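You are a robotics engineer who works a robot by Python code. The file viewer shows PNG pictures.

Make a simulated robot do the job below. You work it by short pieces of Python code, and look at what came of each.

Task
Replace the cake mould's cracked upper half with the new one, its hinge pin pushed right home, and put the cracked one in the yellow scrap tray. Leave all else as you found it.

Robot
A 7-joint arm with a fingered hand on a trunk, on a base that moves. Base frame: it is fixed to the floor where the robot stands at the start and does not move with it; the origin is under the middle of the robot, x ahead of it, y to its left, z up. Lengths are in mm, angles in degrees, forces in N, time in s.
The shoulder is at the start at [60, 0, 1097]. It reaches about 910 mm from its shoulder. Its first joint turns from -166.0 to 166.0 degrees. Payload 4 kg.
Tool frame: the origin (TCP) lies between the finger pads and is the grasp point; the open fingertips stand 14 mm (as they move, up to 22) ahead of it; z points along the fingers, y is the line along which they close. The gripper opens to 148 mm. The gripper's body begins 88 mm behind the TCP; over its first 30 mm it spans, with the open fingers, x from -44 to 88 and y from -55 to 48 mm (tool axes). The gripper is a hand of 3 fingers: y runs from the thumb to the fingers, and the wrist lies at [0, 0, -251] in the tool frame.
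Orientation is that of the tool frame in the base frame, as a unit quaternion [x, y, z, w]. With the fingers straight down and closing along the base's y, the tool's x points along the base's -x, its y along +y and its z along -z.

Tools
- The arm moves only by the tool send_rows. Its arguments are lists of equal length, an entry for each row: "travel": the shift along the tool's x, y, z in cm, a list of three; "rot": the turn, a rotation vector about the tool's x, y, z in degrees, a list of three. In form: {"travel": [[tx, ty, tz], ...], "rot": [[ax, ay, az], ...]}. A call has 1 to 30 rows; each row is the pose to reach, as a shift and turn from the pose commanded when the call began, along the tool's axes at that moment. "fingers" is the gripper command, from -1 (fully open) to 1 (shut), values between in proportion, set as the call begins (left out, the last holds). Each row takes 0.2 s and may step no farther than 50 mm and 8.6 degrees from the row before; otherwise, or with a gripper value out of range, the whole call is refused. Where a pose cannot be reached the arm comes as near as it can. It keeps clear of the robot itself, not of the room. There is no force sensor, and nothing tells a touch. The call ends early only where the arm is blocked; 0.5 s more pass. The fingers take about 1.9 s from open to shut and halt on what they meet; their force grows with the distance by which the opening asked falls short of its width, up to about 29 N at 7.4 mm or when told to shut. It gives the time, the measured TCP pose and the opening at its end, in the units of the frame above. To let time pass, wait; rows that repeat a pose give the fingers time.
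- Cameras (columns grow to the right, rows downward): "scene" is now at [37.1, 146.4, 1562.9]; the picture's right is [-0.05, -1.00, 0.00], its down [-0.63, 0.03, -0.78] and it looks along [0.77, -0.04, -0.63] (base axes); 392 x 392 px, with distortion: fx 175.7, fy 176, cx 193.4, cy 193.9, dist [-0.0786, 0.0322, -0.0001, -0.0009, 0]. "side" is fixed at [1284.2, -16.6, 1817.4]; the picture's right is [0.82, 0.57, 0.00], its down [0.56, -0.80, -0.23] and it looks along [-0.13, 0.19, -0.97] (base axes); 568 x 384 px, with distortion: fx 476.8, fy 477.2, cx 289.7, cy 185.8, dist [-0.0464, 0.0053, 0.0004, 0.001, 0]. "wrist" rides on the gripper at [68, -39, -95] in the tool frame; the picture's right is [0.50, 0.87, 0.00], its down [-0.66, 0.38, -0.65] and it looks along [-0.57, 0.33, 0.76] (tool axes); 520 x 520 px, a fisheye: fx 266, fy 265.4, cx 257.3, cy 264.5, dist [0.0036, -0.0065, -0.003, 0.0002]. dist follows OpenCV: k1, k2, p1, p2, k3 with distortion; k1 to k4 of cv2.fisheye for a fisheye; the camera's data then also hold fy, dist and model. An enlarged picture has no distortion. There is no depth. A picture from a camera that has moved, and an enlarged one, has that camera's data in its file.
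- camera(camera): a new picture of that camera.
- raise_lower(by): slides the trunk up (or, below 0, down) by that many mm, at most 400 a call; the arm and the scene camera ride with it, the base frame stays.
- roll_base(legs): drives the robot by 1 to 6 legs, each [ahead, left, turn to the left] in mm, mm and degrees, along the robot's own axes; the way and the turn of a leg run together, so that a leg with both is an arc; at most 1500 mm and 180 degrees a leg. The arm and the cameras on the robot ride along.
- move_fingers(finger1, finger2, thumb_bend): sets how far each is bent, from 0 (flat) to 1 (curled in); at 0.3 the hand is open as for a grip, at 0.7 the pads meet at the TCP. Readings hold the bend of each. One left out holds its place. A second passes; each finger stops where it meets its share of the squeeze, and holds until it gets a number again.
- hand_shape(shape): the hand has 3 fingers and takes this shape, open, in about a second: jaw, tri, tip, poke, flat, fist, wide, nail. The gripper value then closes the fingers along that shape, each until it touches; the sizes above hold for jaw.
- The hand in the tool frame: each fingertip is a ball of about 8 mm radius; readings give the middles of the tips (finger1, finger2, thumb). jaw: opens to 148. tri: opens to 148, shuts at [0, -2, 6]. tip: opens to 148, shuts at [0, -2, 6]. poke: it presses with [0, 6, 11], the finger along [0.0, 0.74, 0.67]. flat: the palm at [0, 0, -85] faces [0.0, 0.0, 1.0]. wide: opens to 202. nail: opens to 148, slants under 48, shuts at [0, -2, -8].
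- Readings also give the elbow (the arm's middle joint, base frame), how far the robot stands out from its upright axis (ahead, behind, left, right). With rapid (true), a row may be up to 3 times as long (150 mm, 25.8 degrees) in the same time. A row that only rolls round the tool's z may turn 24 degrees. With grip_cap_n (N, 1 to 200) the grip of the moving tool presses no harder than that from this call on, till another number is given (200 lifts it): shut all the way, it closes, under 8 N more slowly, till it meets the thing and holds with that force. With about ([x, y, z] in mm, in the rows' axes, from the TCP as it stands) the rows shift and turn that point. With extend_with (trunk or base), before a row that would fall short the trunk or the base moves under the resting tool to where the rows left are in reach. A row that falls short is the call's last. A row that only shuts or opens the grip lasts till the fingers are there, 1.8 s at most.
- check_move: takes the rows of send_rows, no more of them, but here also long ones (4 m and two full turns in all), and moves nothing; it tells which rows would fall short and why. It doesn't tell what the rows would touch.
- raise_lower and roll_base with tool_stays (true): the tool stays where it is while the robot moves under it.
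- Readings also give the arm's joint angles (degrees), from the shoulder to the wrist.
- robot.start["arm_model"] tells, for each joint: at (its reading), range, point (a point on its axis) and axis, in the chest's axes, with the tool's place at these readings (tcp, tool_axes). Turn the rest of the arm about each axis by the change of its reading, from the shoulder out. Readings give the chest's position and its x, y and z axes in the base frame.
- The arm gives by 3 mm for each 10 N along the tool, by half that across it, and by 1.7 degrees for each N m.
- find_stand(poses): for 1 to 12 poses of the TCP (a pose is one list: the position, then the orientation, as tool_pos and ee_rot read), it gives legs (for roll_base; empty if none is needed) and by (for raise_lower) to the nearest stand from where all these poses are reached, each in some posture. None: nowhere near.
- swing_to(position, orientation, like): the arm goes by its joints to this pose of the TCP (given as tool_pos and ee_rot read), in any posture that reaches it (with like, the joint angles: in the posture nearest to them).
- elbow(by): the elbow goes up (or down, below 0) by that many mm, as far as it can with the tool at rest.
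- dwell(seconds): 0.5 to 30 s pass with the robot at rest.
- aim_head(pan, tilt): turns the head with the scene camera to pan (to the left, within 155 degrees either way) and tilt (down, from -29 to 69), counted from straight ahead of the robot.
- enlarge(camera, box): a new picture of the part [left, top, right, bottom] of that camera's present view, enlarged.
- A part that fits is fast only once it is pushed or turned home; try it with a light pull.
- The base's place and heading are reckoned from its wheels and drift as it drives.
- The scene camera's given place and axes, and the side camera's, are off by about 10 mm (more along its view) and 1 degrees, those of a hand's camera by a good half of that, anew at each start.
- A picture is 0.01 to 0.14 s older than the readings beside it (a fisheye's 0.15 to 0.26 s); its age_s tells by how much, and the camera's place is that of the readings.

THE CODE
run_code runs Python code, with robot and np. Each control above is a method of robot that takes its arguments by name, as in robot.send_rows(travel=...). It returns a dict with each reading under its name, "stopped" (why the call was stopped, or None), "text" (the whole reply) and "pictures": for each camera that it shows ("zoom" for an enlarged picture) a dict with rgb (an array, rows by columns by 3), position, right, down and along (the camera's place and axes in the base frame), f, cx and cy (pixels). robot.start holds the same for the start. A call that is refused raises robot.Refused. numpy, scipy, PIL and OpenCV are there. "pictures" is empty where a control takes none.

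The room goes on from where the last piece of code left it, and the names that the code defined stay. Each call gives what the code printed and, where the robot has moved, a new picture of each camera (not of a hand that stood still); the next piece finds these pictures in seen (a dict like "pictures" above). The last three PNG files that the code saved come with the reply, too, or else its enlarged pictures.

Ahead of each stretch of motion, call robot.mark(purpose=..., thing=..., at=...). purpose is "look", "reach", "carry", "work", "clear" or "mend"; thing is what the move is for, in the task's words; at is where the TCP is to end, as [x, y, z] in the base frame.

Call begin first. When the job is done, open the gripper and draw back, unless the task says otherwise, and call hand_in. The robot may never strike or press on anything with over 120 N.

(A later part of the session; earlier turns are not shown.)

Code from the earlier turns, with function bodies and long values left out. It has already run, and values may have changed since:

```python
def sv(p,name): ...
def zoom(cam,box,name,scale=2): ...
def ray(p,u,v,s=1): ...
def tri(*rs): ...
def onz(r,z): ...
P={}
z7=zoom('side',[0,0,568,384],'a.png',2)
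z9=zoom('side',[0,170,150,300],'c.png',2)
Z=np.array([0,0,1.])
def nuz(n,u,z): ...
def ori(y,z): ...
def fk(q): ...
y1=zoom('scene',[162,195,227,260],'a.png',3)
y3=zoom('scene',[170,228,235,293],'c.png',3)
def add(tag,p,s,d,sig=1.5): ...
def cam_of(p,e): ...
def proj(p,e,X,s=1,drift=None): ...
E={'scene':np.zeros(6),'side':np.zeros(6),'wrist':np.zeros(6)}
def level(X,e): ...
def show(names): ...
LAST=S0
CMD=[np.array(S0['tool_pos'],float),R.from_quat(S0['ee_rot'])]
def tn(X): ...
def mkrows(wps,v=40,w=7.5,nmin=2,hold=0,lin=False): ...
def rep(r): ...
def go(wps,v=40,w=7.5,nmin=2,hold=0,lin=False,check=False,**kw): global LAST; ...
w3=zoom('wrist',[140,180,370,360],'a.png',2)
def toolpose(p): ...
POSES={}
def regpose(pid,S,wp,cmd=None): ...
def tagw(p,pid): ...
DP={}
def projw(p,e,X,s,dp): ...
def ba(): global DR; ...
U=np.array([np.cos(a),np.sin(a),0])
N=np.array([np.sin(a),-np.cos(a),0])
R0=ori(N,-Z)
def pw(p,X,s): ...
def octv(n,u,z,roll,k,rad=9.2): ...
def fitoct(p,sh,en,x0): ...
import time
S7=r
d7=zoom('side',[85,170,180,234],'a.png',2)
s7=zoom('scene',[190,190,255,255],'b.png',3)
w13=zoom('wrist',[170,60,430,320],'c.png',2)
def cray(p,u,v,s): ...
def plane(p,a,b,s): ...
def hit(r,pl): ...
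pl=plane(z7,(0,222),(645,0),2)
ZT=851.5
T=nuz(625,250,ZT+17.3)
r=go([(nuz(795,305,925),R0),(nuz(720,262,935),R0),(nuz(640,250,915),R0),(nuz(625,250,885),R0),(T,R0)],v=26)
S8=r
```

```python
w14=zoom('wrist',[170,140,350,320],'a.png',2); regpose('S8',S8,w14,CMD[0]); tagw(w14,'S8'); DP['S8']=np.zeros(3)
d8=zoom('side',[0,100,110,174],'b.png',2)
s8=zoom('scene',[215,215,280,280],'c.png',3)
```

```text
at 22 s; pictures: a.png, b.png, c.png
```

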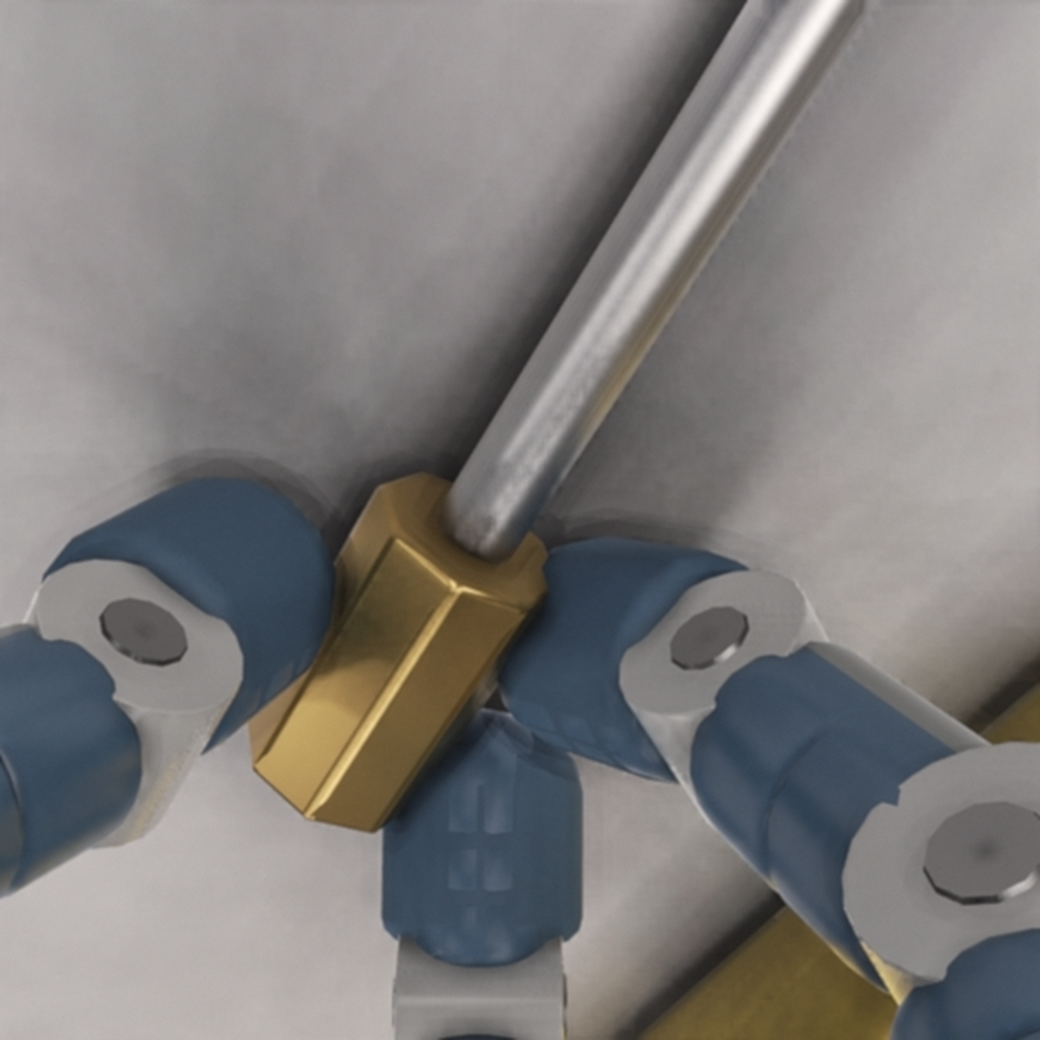

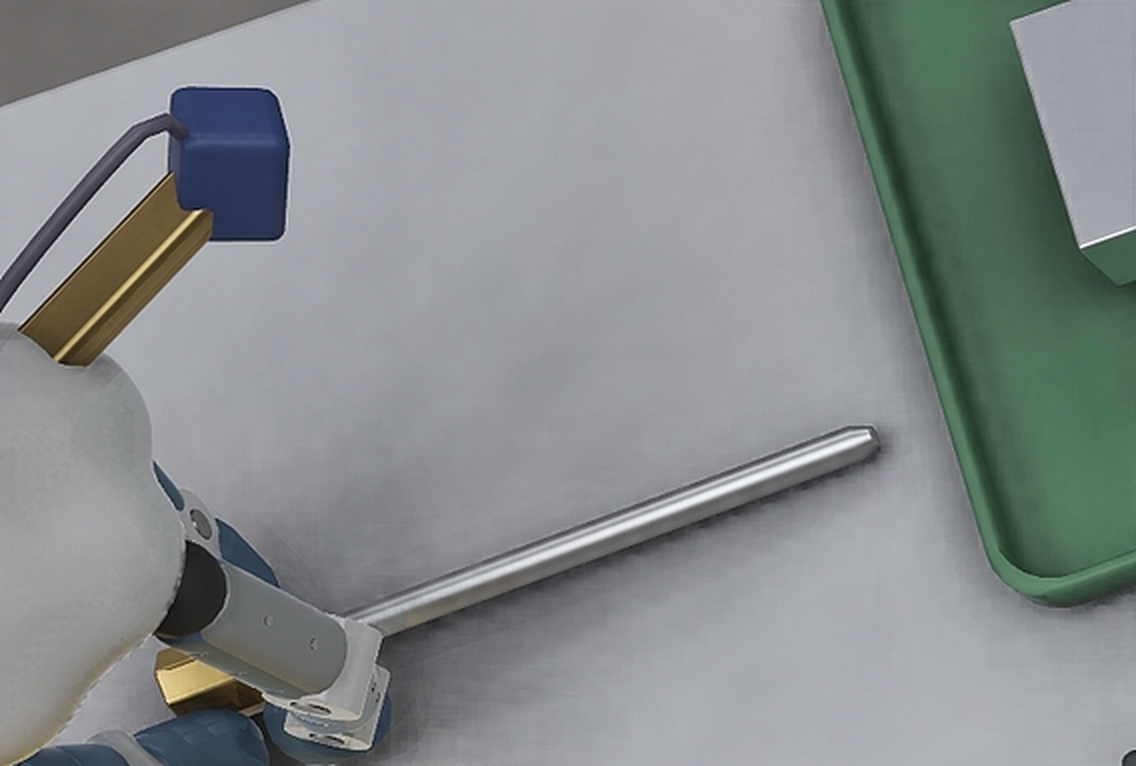

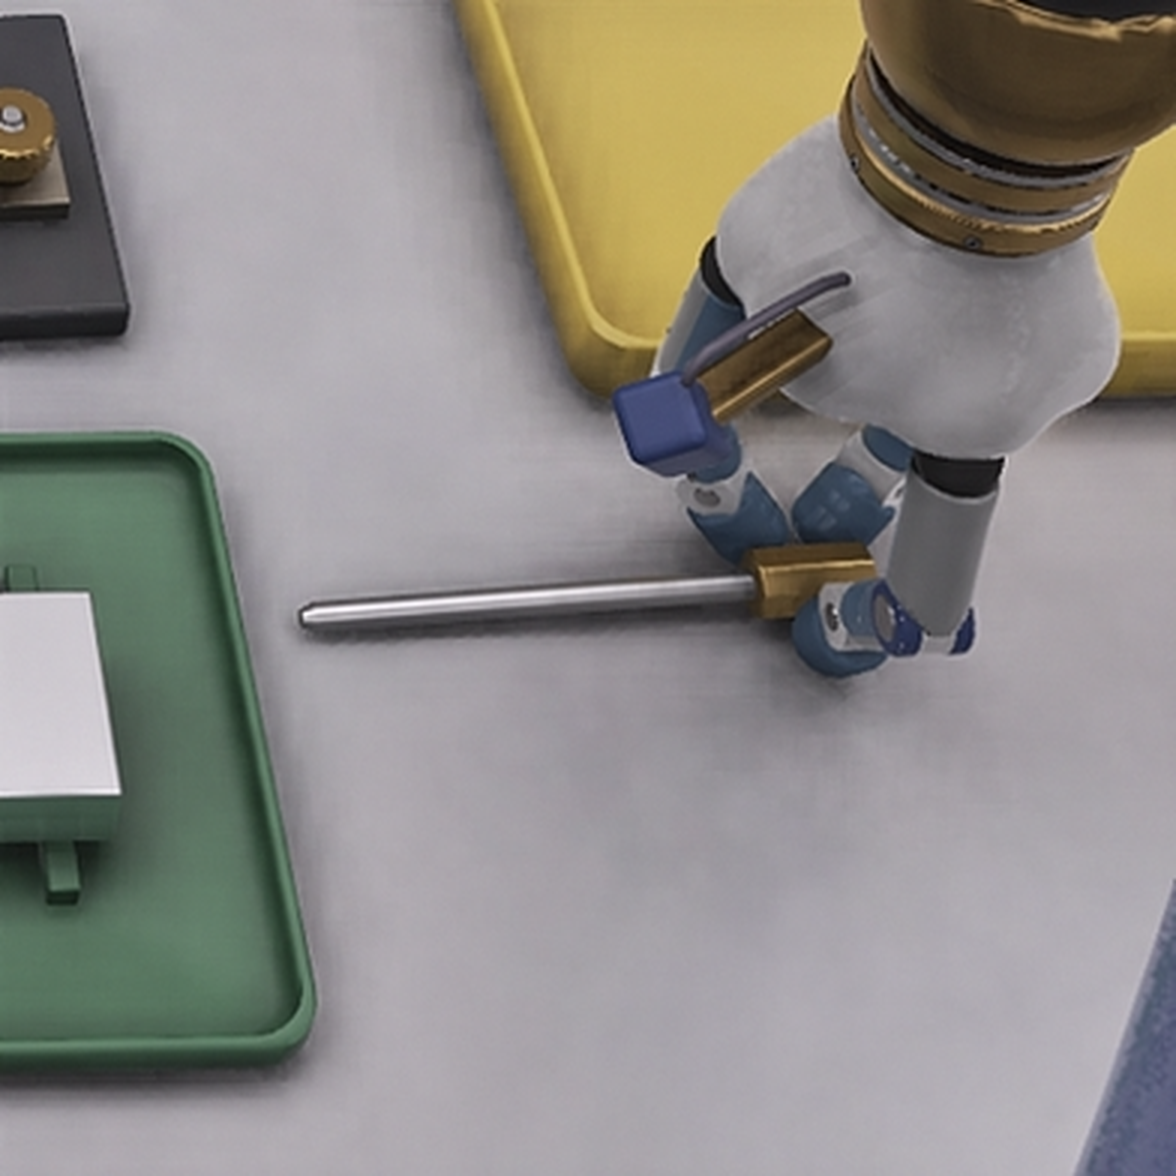

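```python
o7=(np.array(S7['tool_pos'])-nuz(807.8,346,906.6)); o8=np.array(S8['tool_pos'])-CMD[0]
o7c=POSES['S7'][0]*3-np.array(S7['tool_pos'])-2*nuz(807.8,346,906.6); o8c=POSES['S8'][0]*3-np.array(S8['tool_pos'])-2*CMD[0]
print(tn(o7),tn(o7c),tn(o8),tn(o8c))
off=np.mean([o7,o7c,o8,o8c],0); CMD[0]=CMD[0]+off
def go2(wps,pre=0,v=40,w=7.5,nmin=2,hold=0,lin=False,**kw):
    global LAST
    tr,ro=mkrows(wps,v,w,nmin,hold,lin); tr=[[0,0,0]]*pre+tr; ro=[[0,0,0]]*pre+ro
    r=robot.send_rows(travel=tr,rot=ro,**kw); LAST=r
    CMD[0]=np.array(wps[-1][0],float); CMD[1]=wps[-1][1]
    rep(r)
    if r['stopped']: print(r['text'])
    return r
K0=P['oldknob'].copy(); K0[2]=939
p=CMD[0].copy()
robot.mark(purpose='clear',thing='hinge pin',at=(p+Z*35).tolist())
r=go2([(p+Z*35,R0)],pre=2,v=20,fingers=0.3,grip_cap_n=200)
robot.mark(purpose='reach',thing='cracked upper half',at=K0.tolist())
r=go2([(nuz(660,330,965),R0),(nuz(735,490,990),R0),(K0+Z*35,R0),(K0,R0)],v=38); S9=r
```

```text
[-2.7 -0.  -0.2] [-0.9 -0.3 -2.1] [-2.2  0.7  0.5] [-1.2  0.3 -0.3]
t 23.2 stopped None tcp(nuz) [625.  251.2 903.9] cmd [623.3 250.2 903.3] roterr [-0.   0.2 -0.2] w 51.6 bend [0.58, 0.58, 0.54] tips [[25.2, 16.2, 5.8], [-26.6, 15.3, 5.4], [0.1, -36.9, 5.6]] q [29.3, 31.9, 8.3, 104.7, -6.5, 43.9, -18.5] chest [359.7, 287.7, 1096.5]
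t 26.3 stopped None tcp(nuz) [761.9 548.7 938.9] cmd [760.3 548.1 939. ] roterr [-0.   0.2 -0.2] w 51.6 bend [0.56, 0.56, 0.56] tips [[28.9, 16.9, 5.7], [-29.9, 17.8, 5.7], [-0.4, -33.5, 6.5]] q [-6.0, 45.5, 11.1, 72.7, -9.0, 62.7, 17.1] chest [359.6, 287.9, 1096.5]
at 26 s; pictures: scene, wrist, side
```

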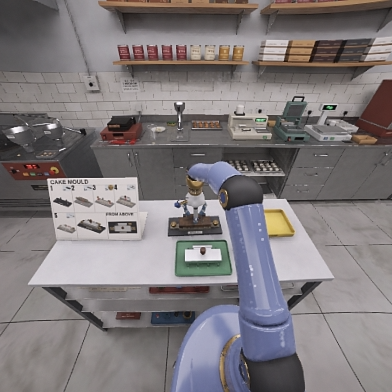

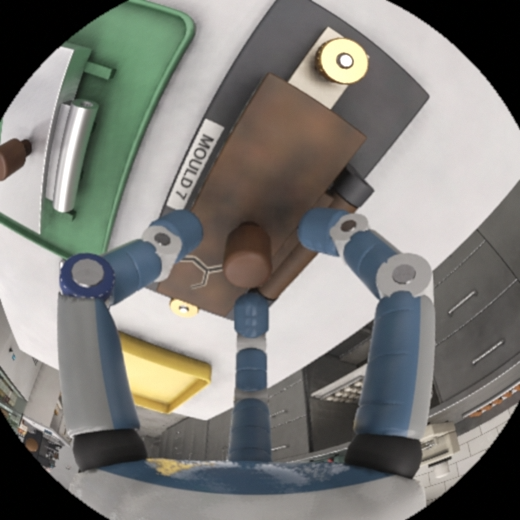

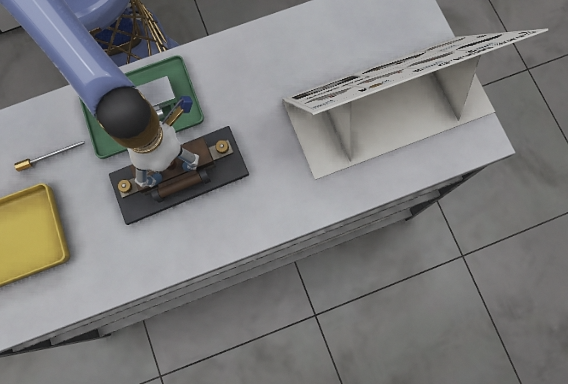

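```python
w15=zoom('wrist',[90,60,430,400],'a.png',2); regpose('S9',S9,w15,CMD[0]); tagw(w15,'S9'); DP['S9']=np.zeros(3)
print(tn(POSES['S9'][0]))
d9=zoom('side',[135,150,230,214],'b.png',2)
s9=zoom('scene',[162,190,227,255],'c.png',3)
wfull9=seen['wrist']
```

```text
[761.2 548.2 938.6]
at 26 s; pictures: a.png, b.png, c.png
```

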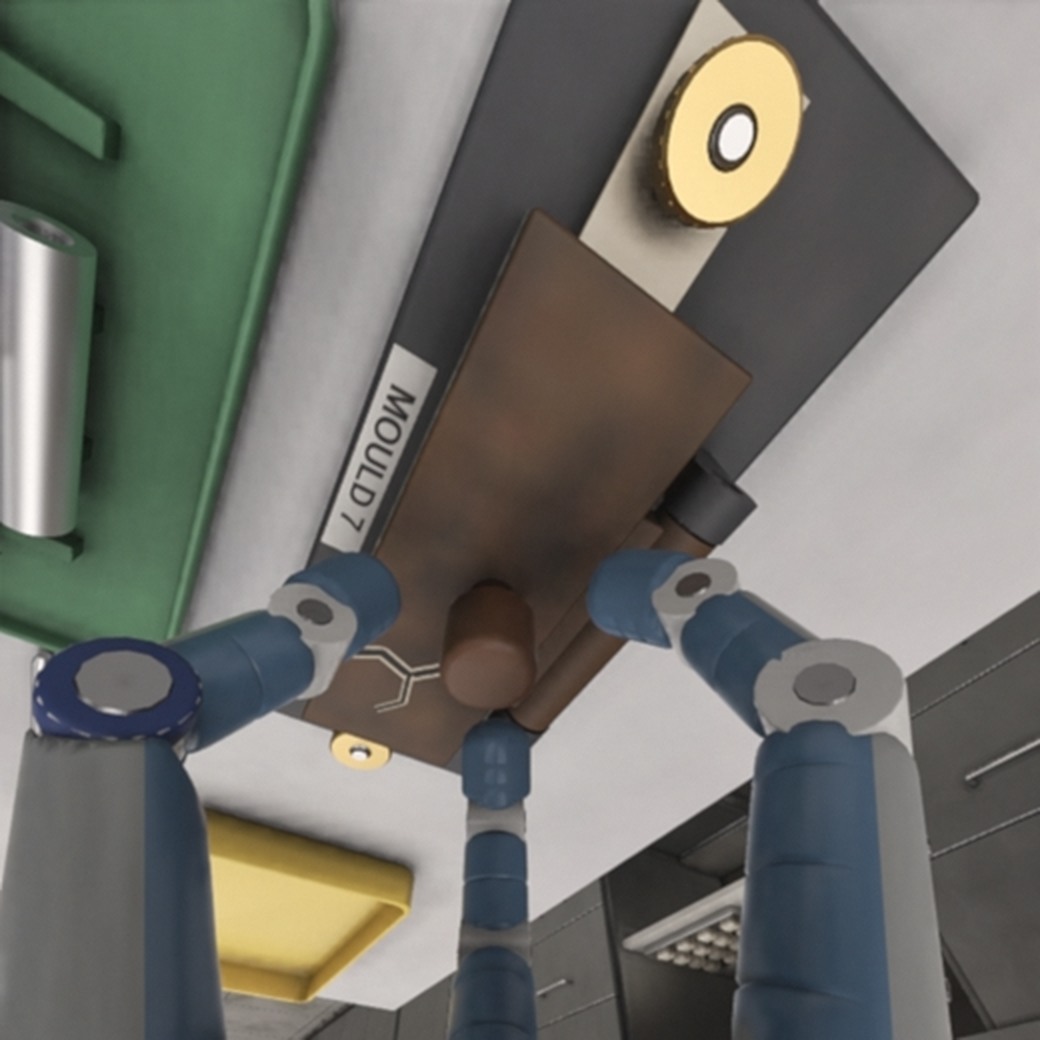

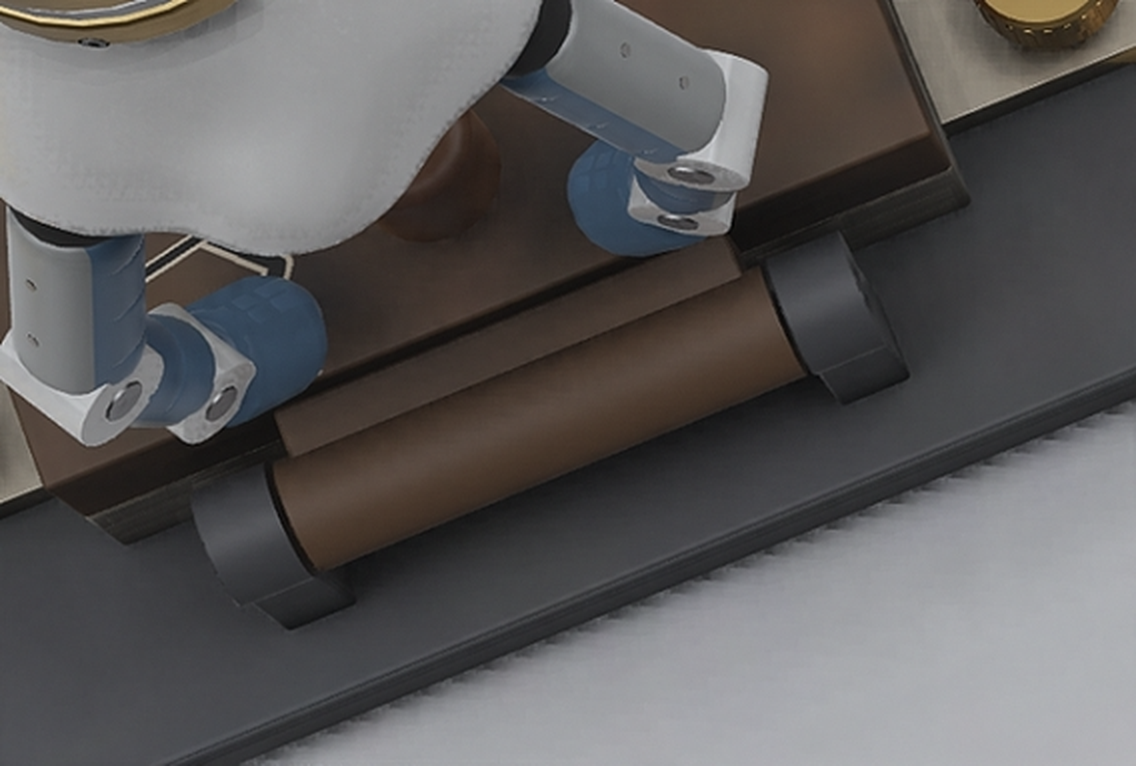

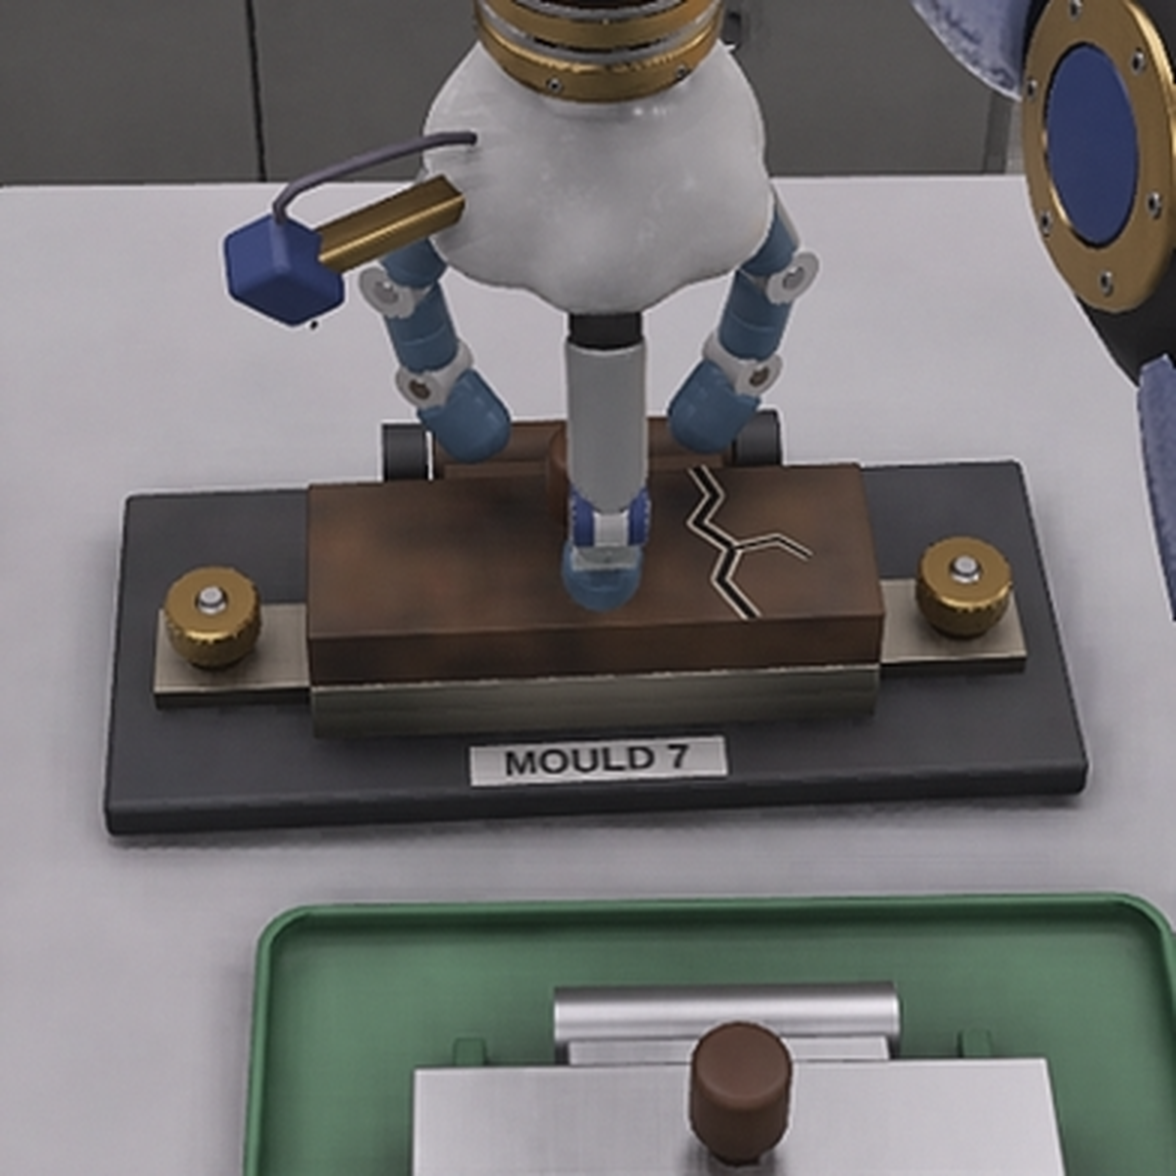

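```python
w16=zoom('wrist',[240,50,400,210],'a.png',2); tagw(w16,'S9')
w17=zoom('wrist',[150,200,310,360],'b.png',2); tagw(w17,'S9')
CMD[0]=CMD[0]+N*1.0+U*0.3
robot.mark(purpose='reach',thing='cracked upper half',at=K0.tolist())
r=go2([(K0,R0)],nmin=3,fingers=1); S10=r
time.sleep(0.3)
w18=zoom('wrist',[90,60,430,400],'c.png',2)
```

```text
t 28.8 stopped None tcp(nuz) [761.2 547.9 937.6] cmd [760.3 548.1 939. ] roterr [ 0.1  0.1 -0.2] w 18.6 bend [0.65, 0.67, 0.64] tips [[15.0, 8.9, 6.2], [-13.0, 6.8, 6.4], [0.5, -17.0, 4.7]] q [-5.9, 45.2, 11.2, 73.3, -8.9, 62.4, 17.0] chest [360.1, 287.7, 1096.5]
at 29 s; pictures: scene, wrist, side, a.png, b.png, c.png
```

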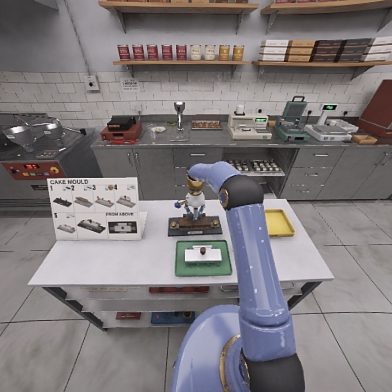

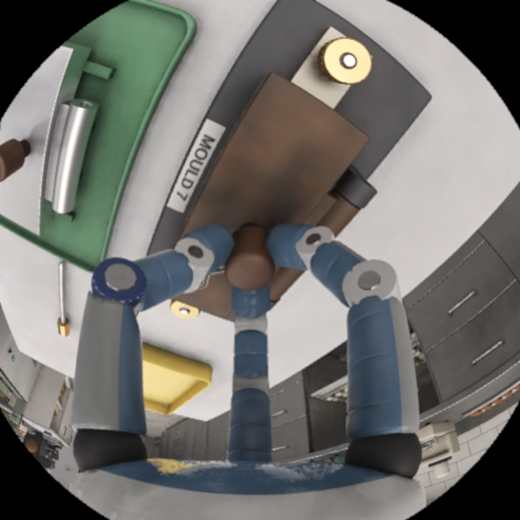

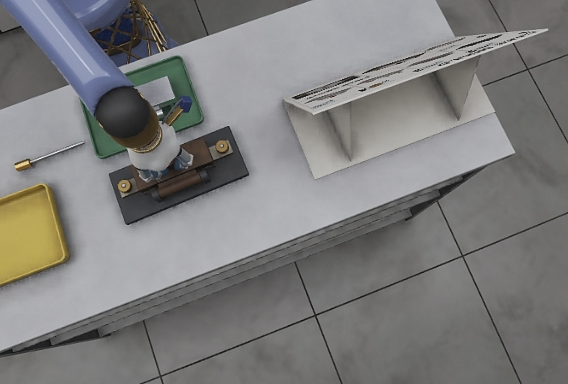

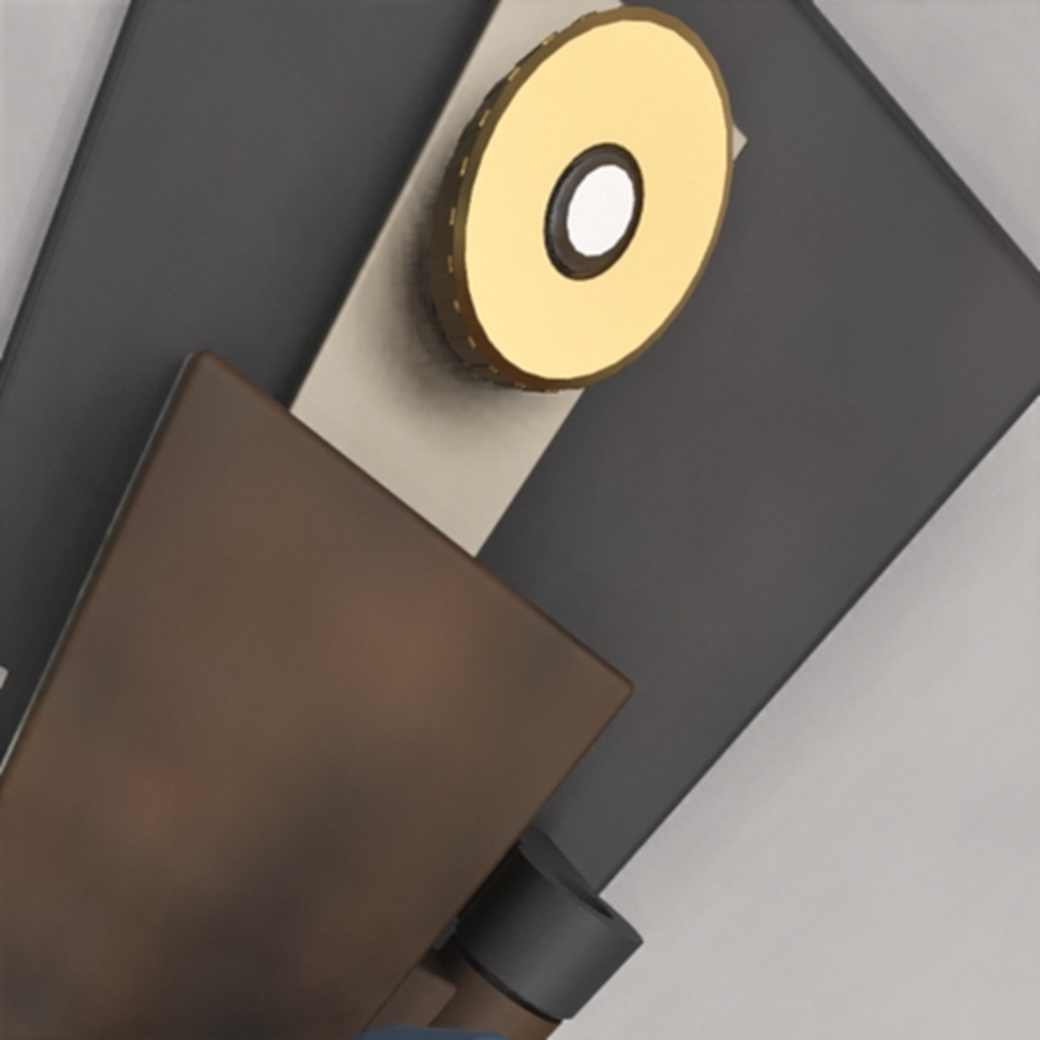

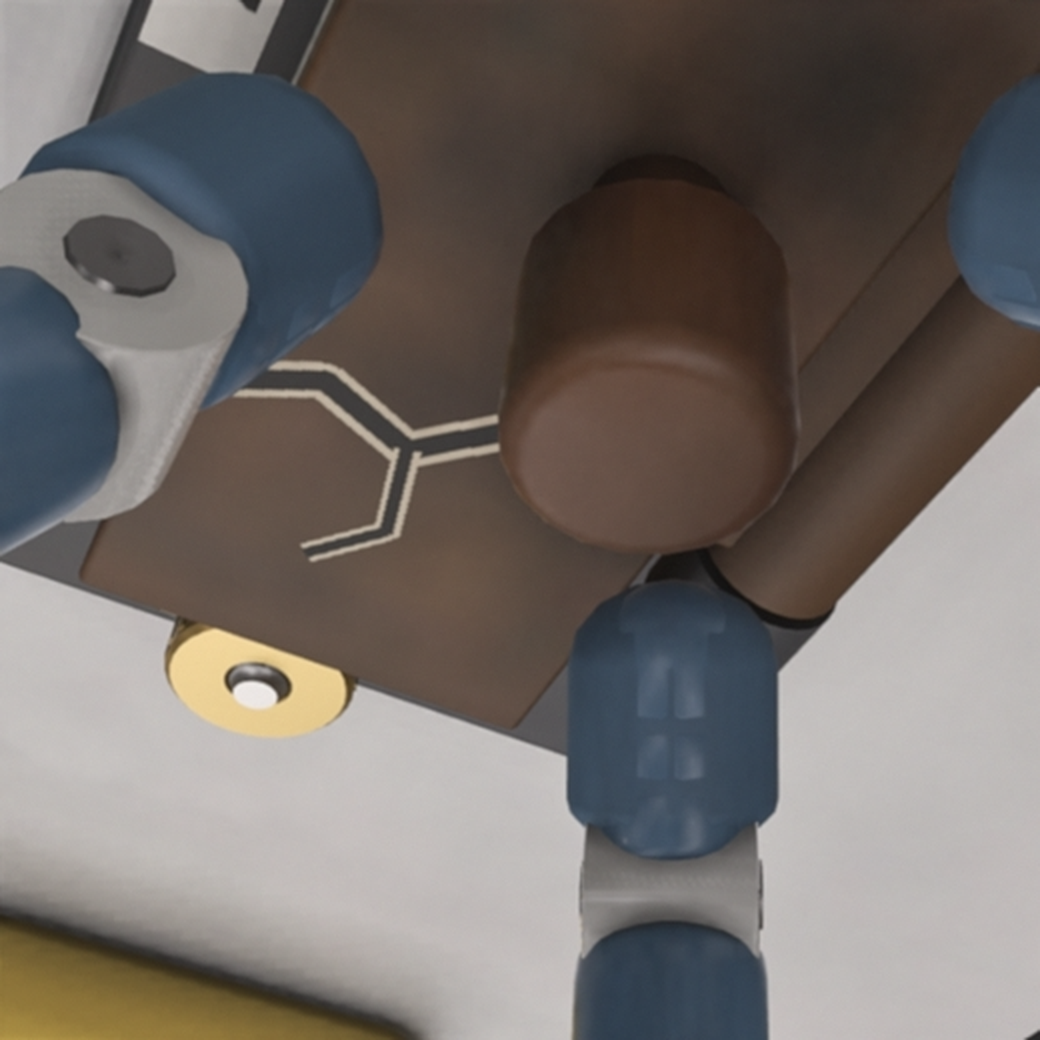

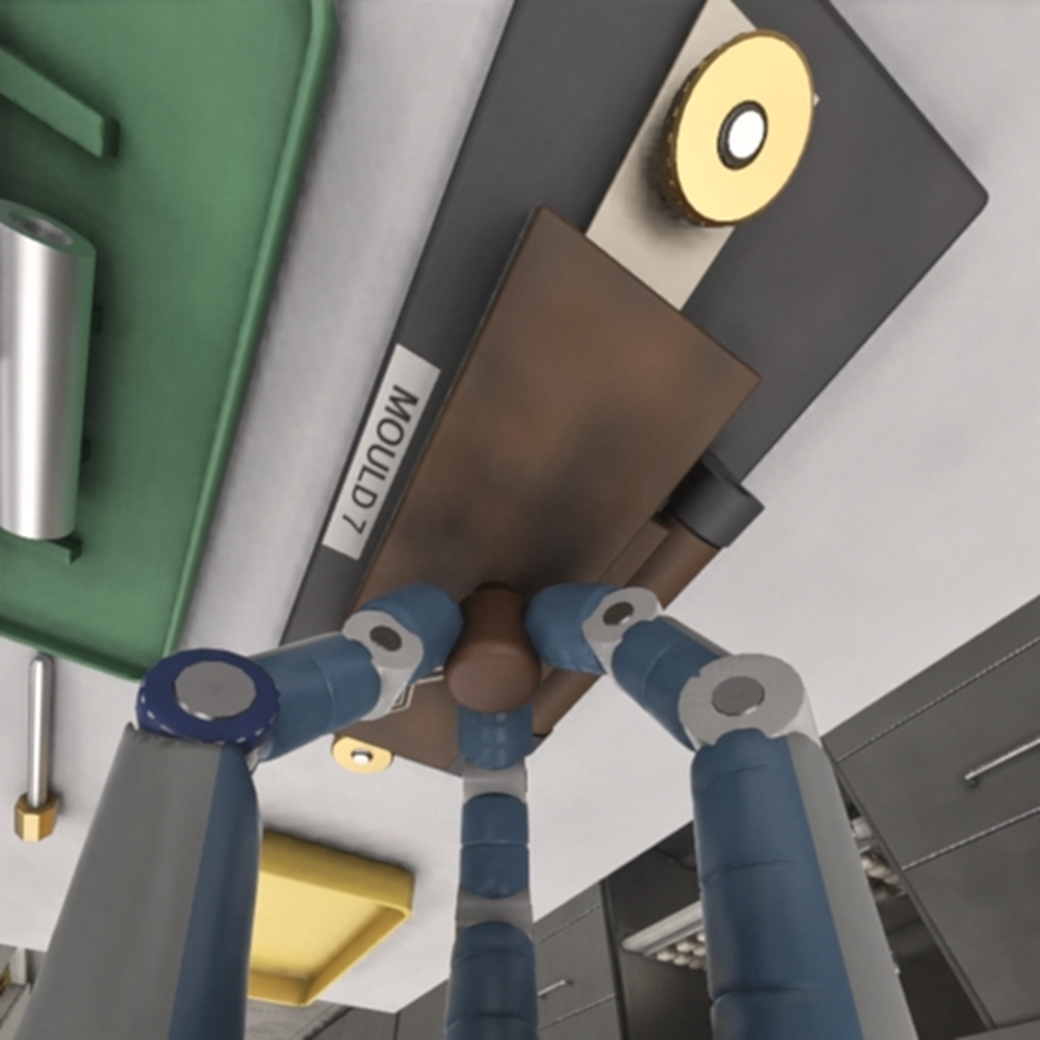

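```python
T=K0+Z*50
robot.mark(purpose='carry',thing='cracked upper half',at=T.tolist())
r=go2([(T,R0)],v=9); S11=r
time.sleep(0.3)
w19=zoom('wrist',[90,60,430,400],'a.png',2)
s11=zoom('scene',[162,185,227,250],'b.png',3)
d11=zoom('side',[135,150,230,214],'c.png',2)
```

```text
t 31.6 stopped None tcp(nuz) [760.9 546.5 990. ] cmd [760.3 548.1 989. ] roterr [-0.   0.2 -0.2] w 18.5 bend [0.65, 0.67, 0.64] tips [[15.0, 8.9, 6.2], [-12.6, 6.6, 5.1], [0.5, -17.0, 4.7]] q [-5.9, 42.1, 11.4, 69.4, -8.2, 69.4, 16.4] chest [360.1, 287.7, 1096.5]
at 32 s; pictures: scene, wrist, side, a.png, b.png, c.png
```

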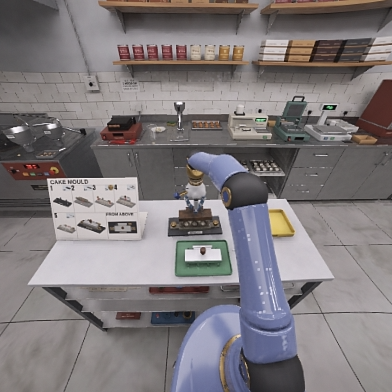

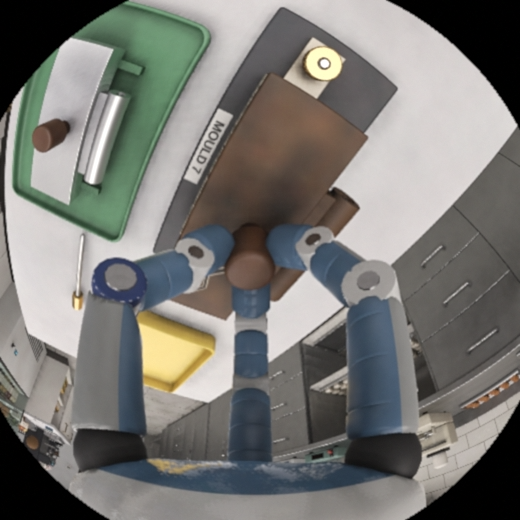

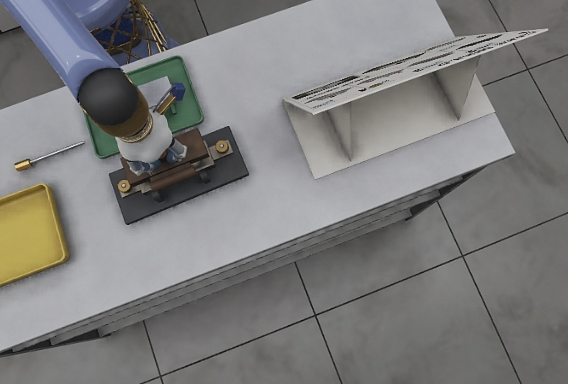

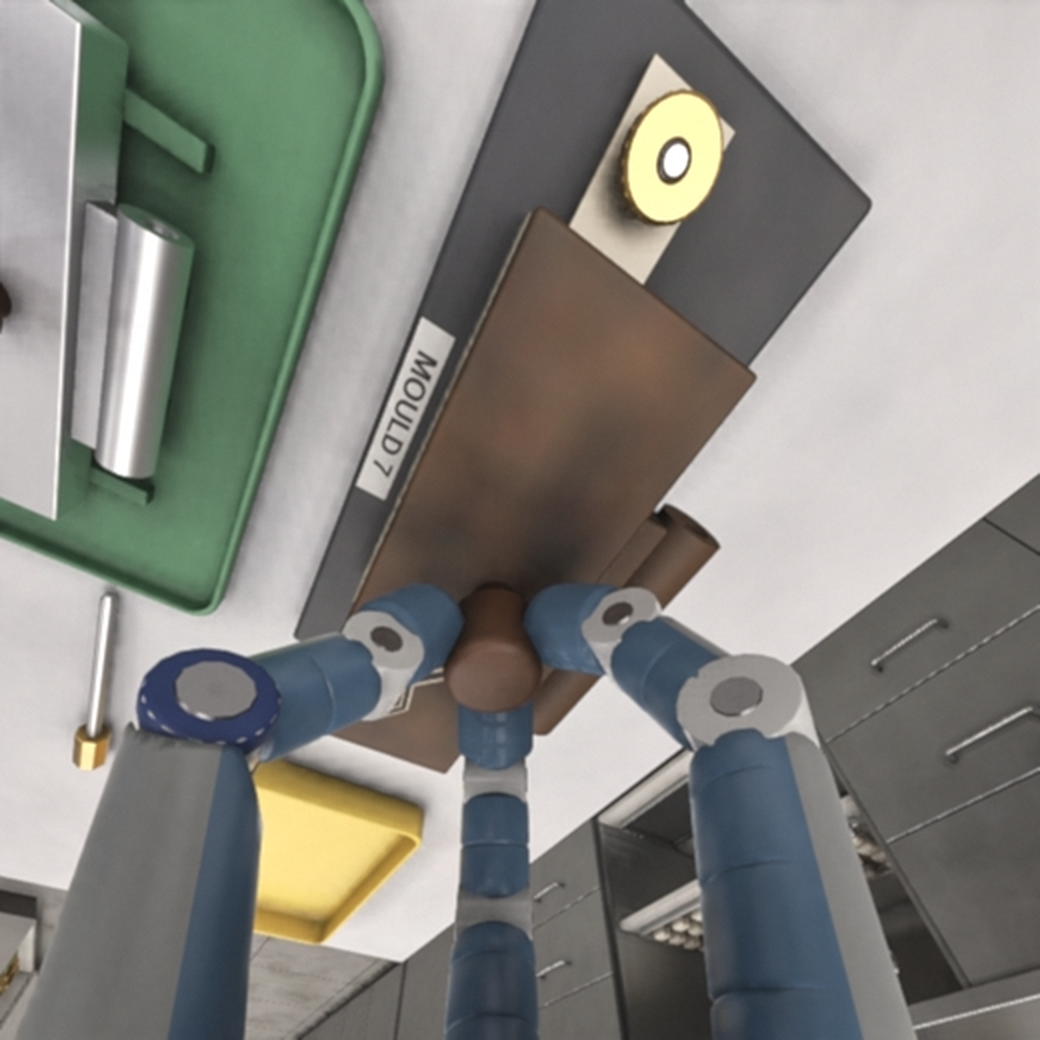

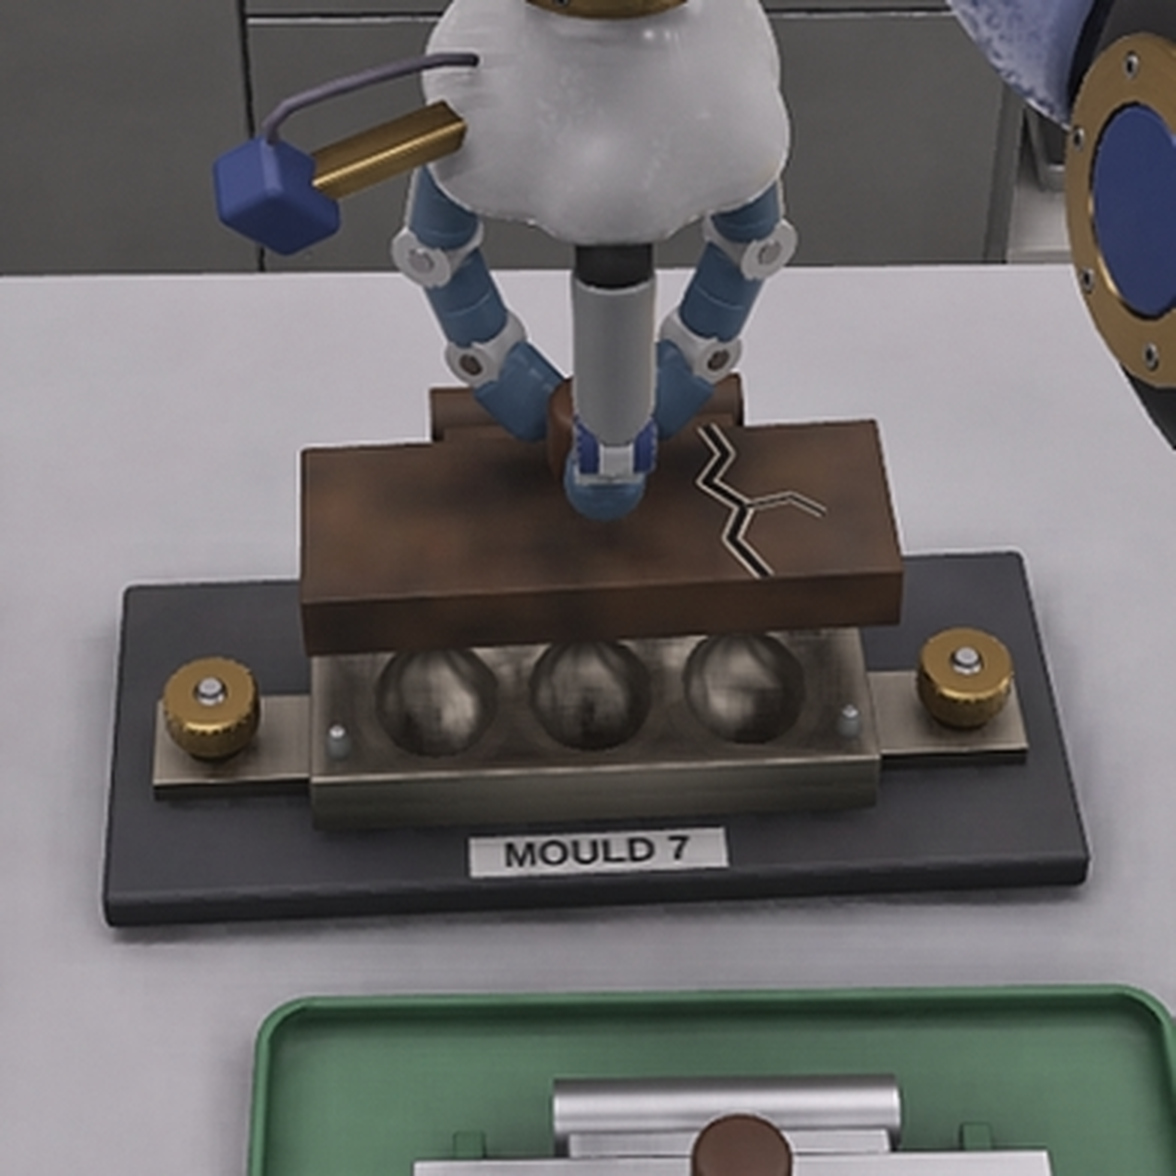

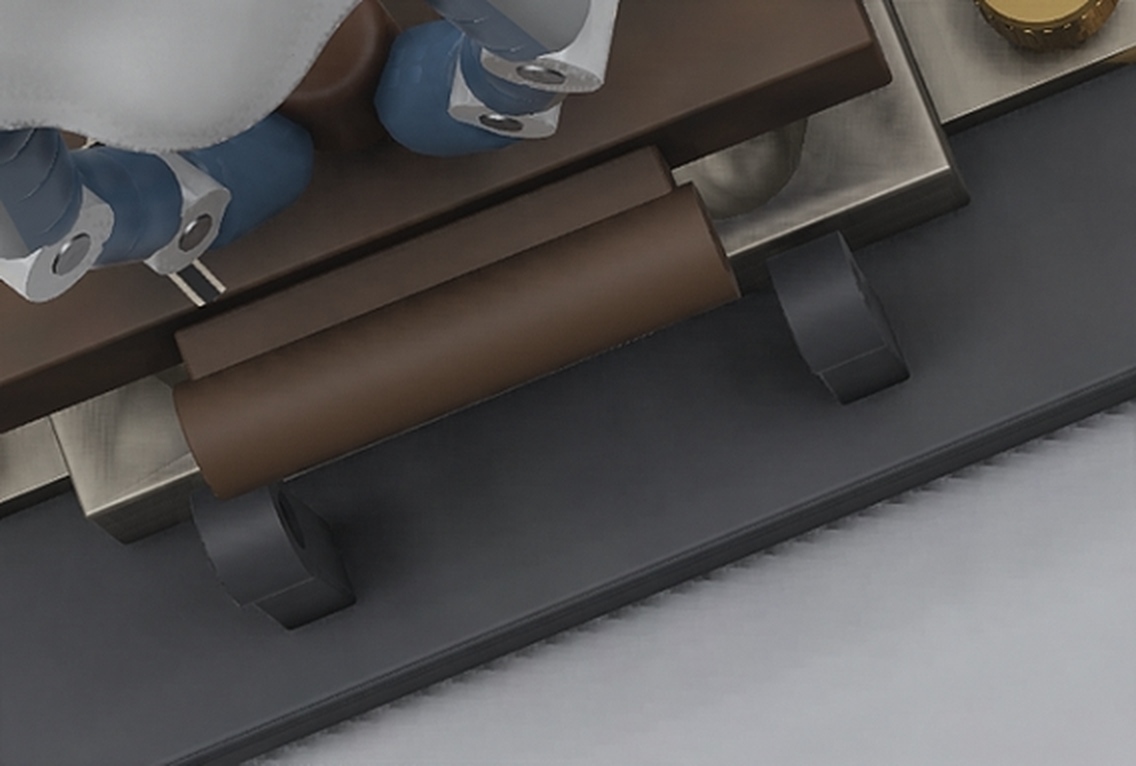

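```python
T=nuz(749,175,911)
robot.mark(purpose='carry',thing='cracked upper half',at=nuz(749,175,902).tolist())
r=go2([(nuz(757,400,992),R0),(nuz(750,215,985),R0),(nuz(749,175,950),R0),(T,R0)],v=30); S12=r
time.sleep(0.3)
w20=zoom('wrist',[90,20,430,360],'a.png',2)
s12=zoom('scene',[230,185,295,250],'b.png',3)
d12=zoom('side',[0,175,130,290],'c.png',2)
```

```text
t 35.4 stopped None tcp(nuz) [749.9 175.  910.3] cmd [749. 175. 911.] roterr [ 0.   0.3 -0.2] w 18.4 bend [0.65, 0.67, 0.64] tips [[15.0, 8.9, 6.2], [-12.6, 6.6, 5.1], [0.5, -17.0, 4.7]] q [28.9, 54.4, 8.7, 60.6, -7.9, 65.6, -21.4] chest [359.9, 287.6, 1096.5]
at 35 s; pictures: scene, wrist, side, a.png, b.png, c.png
```

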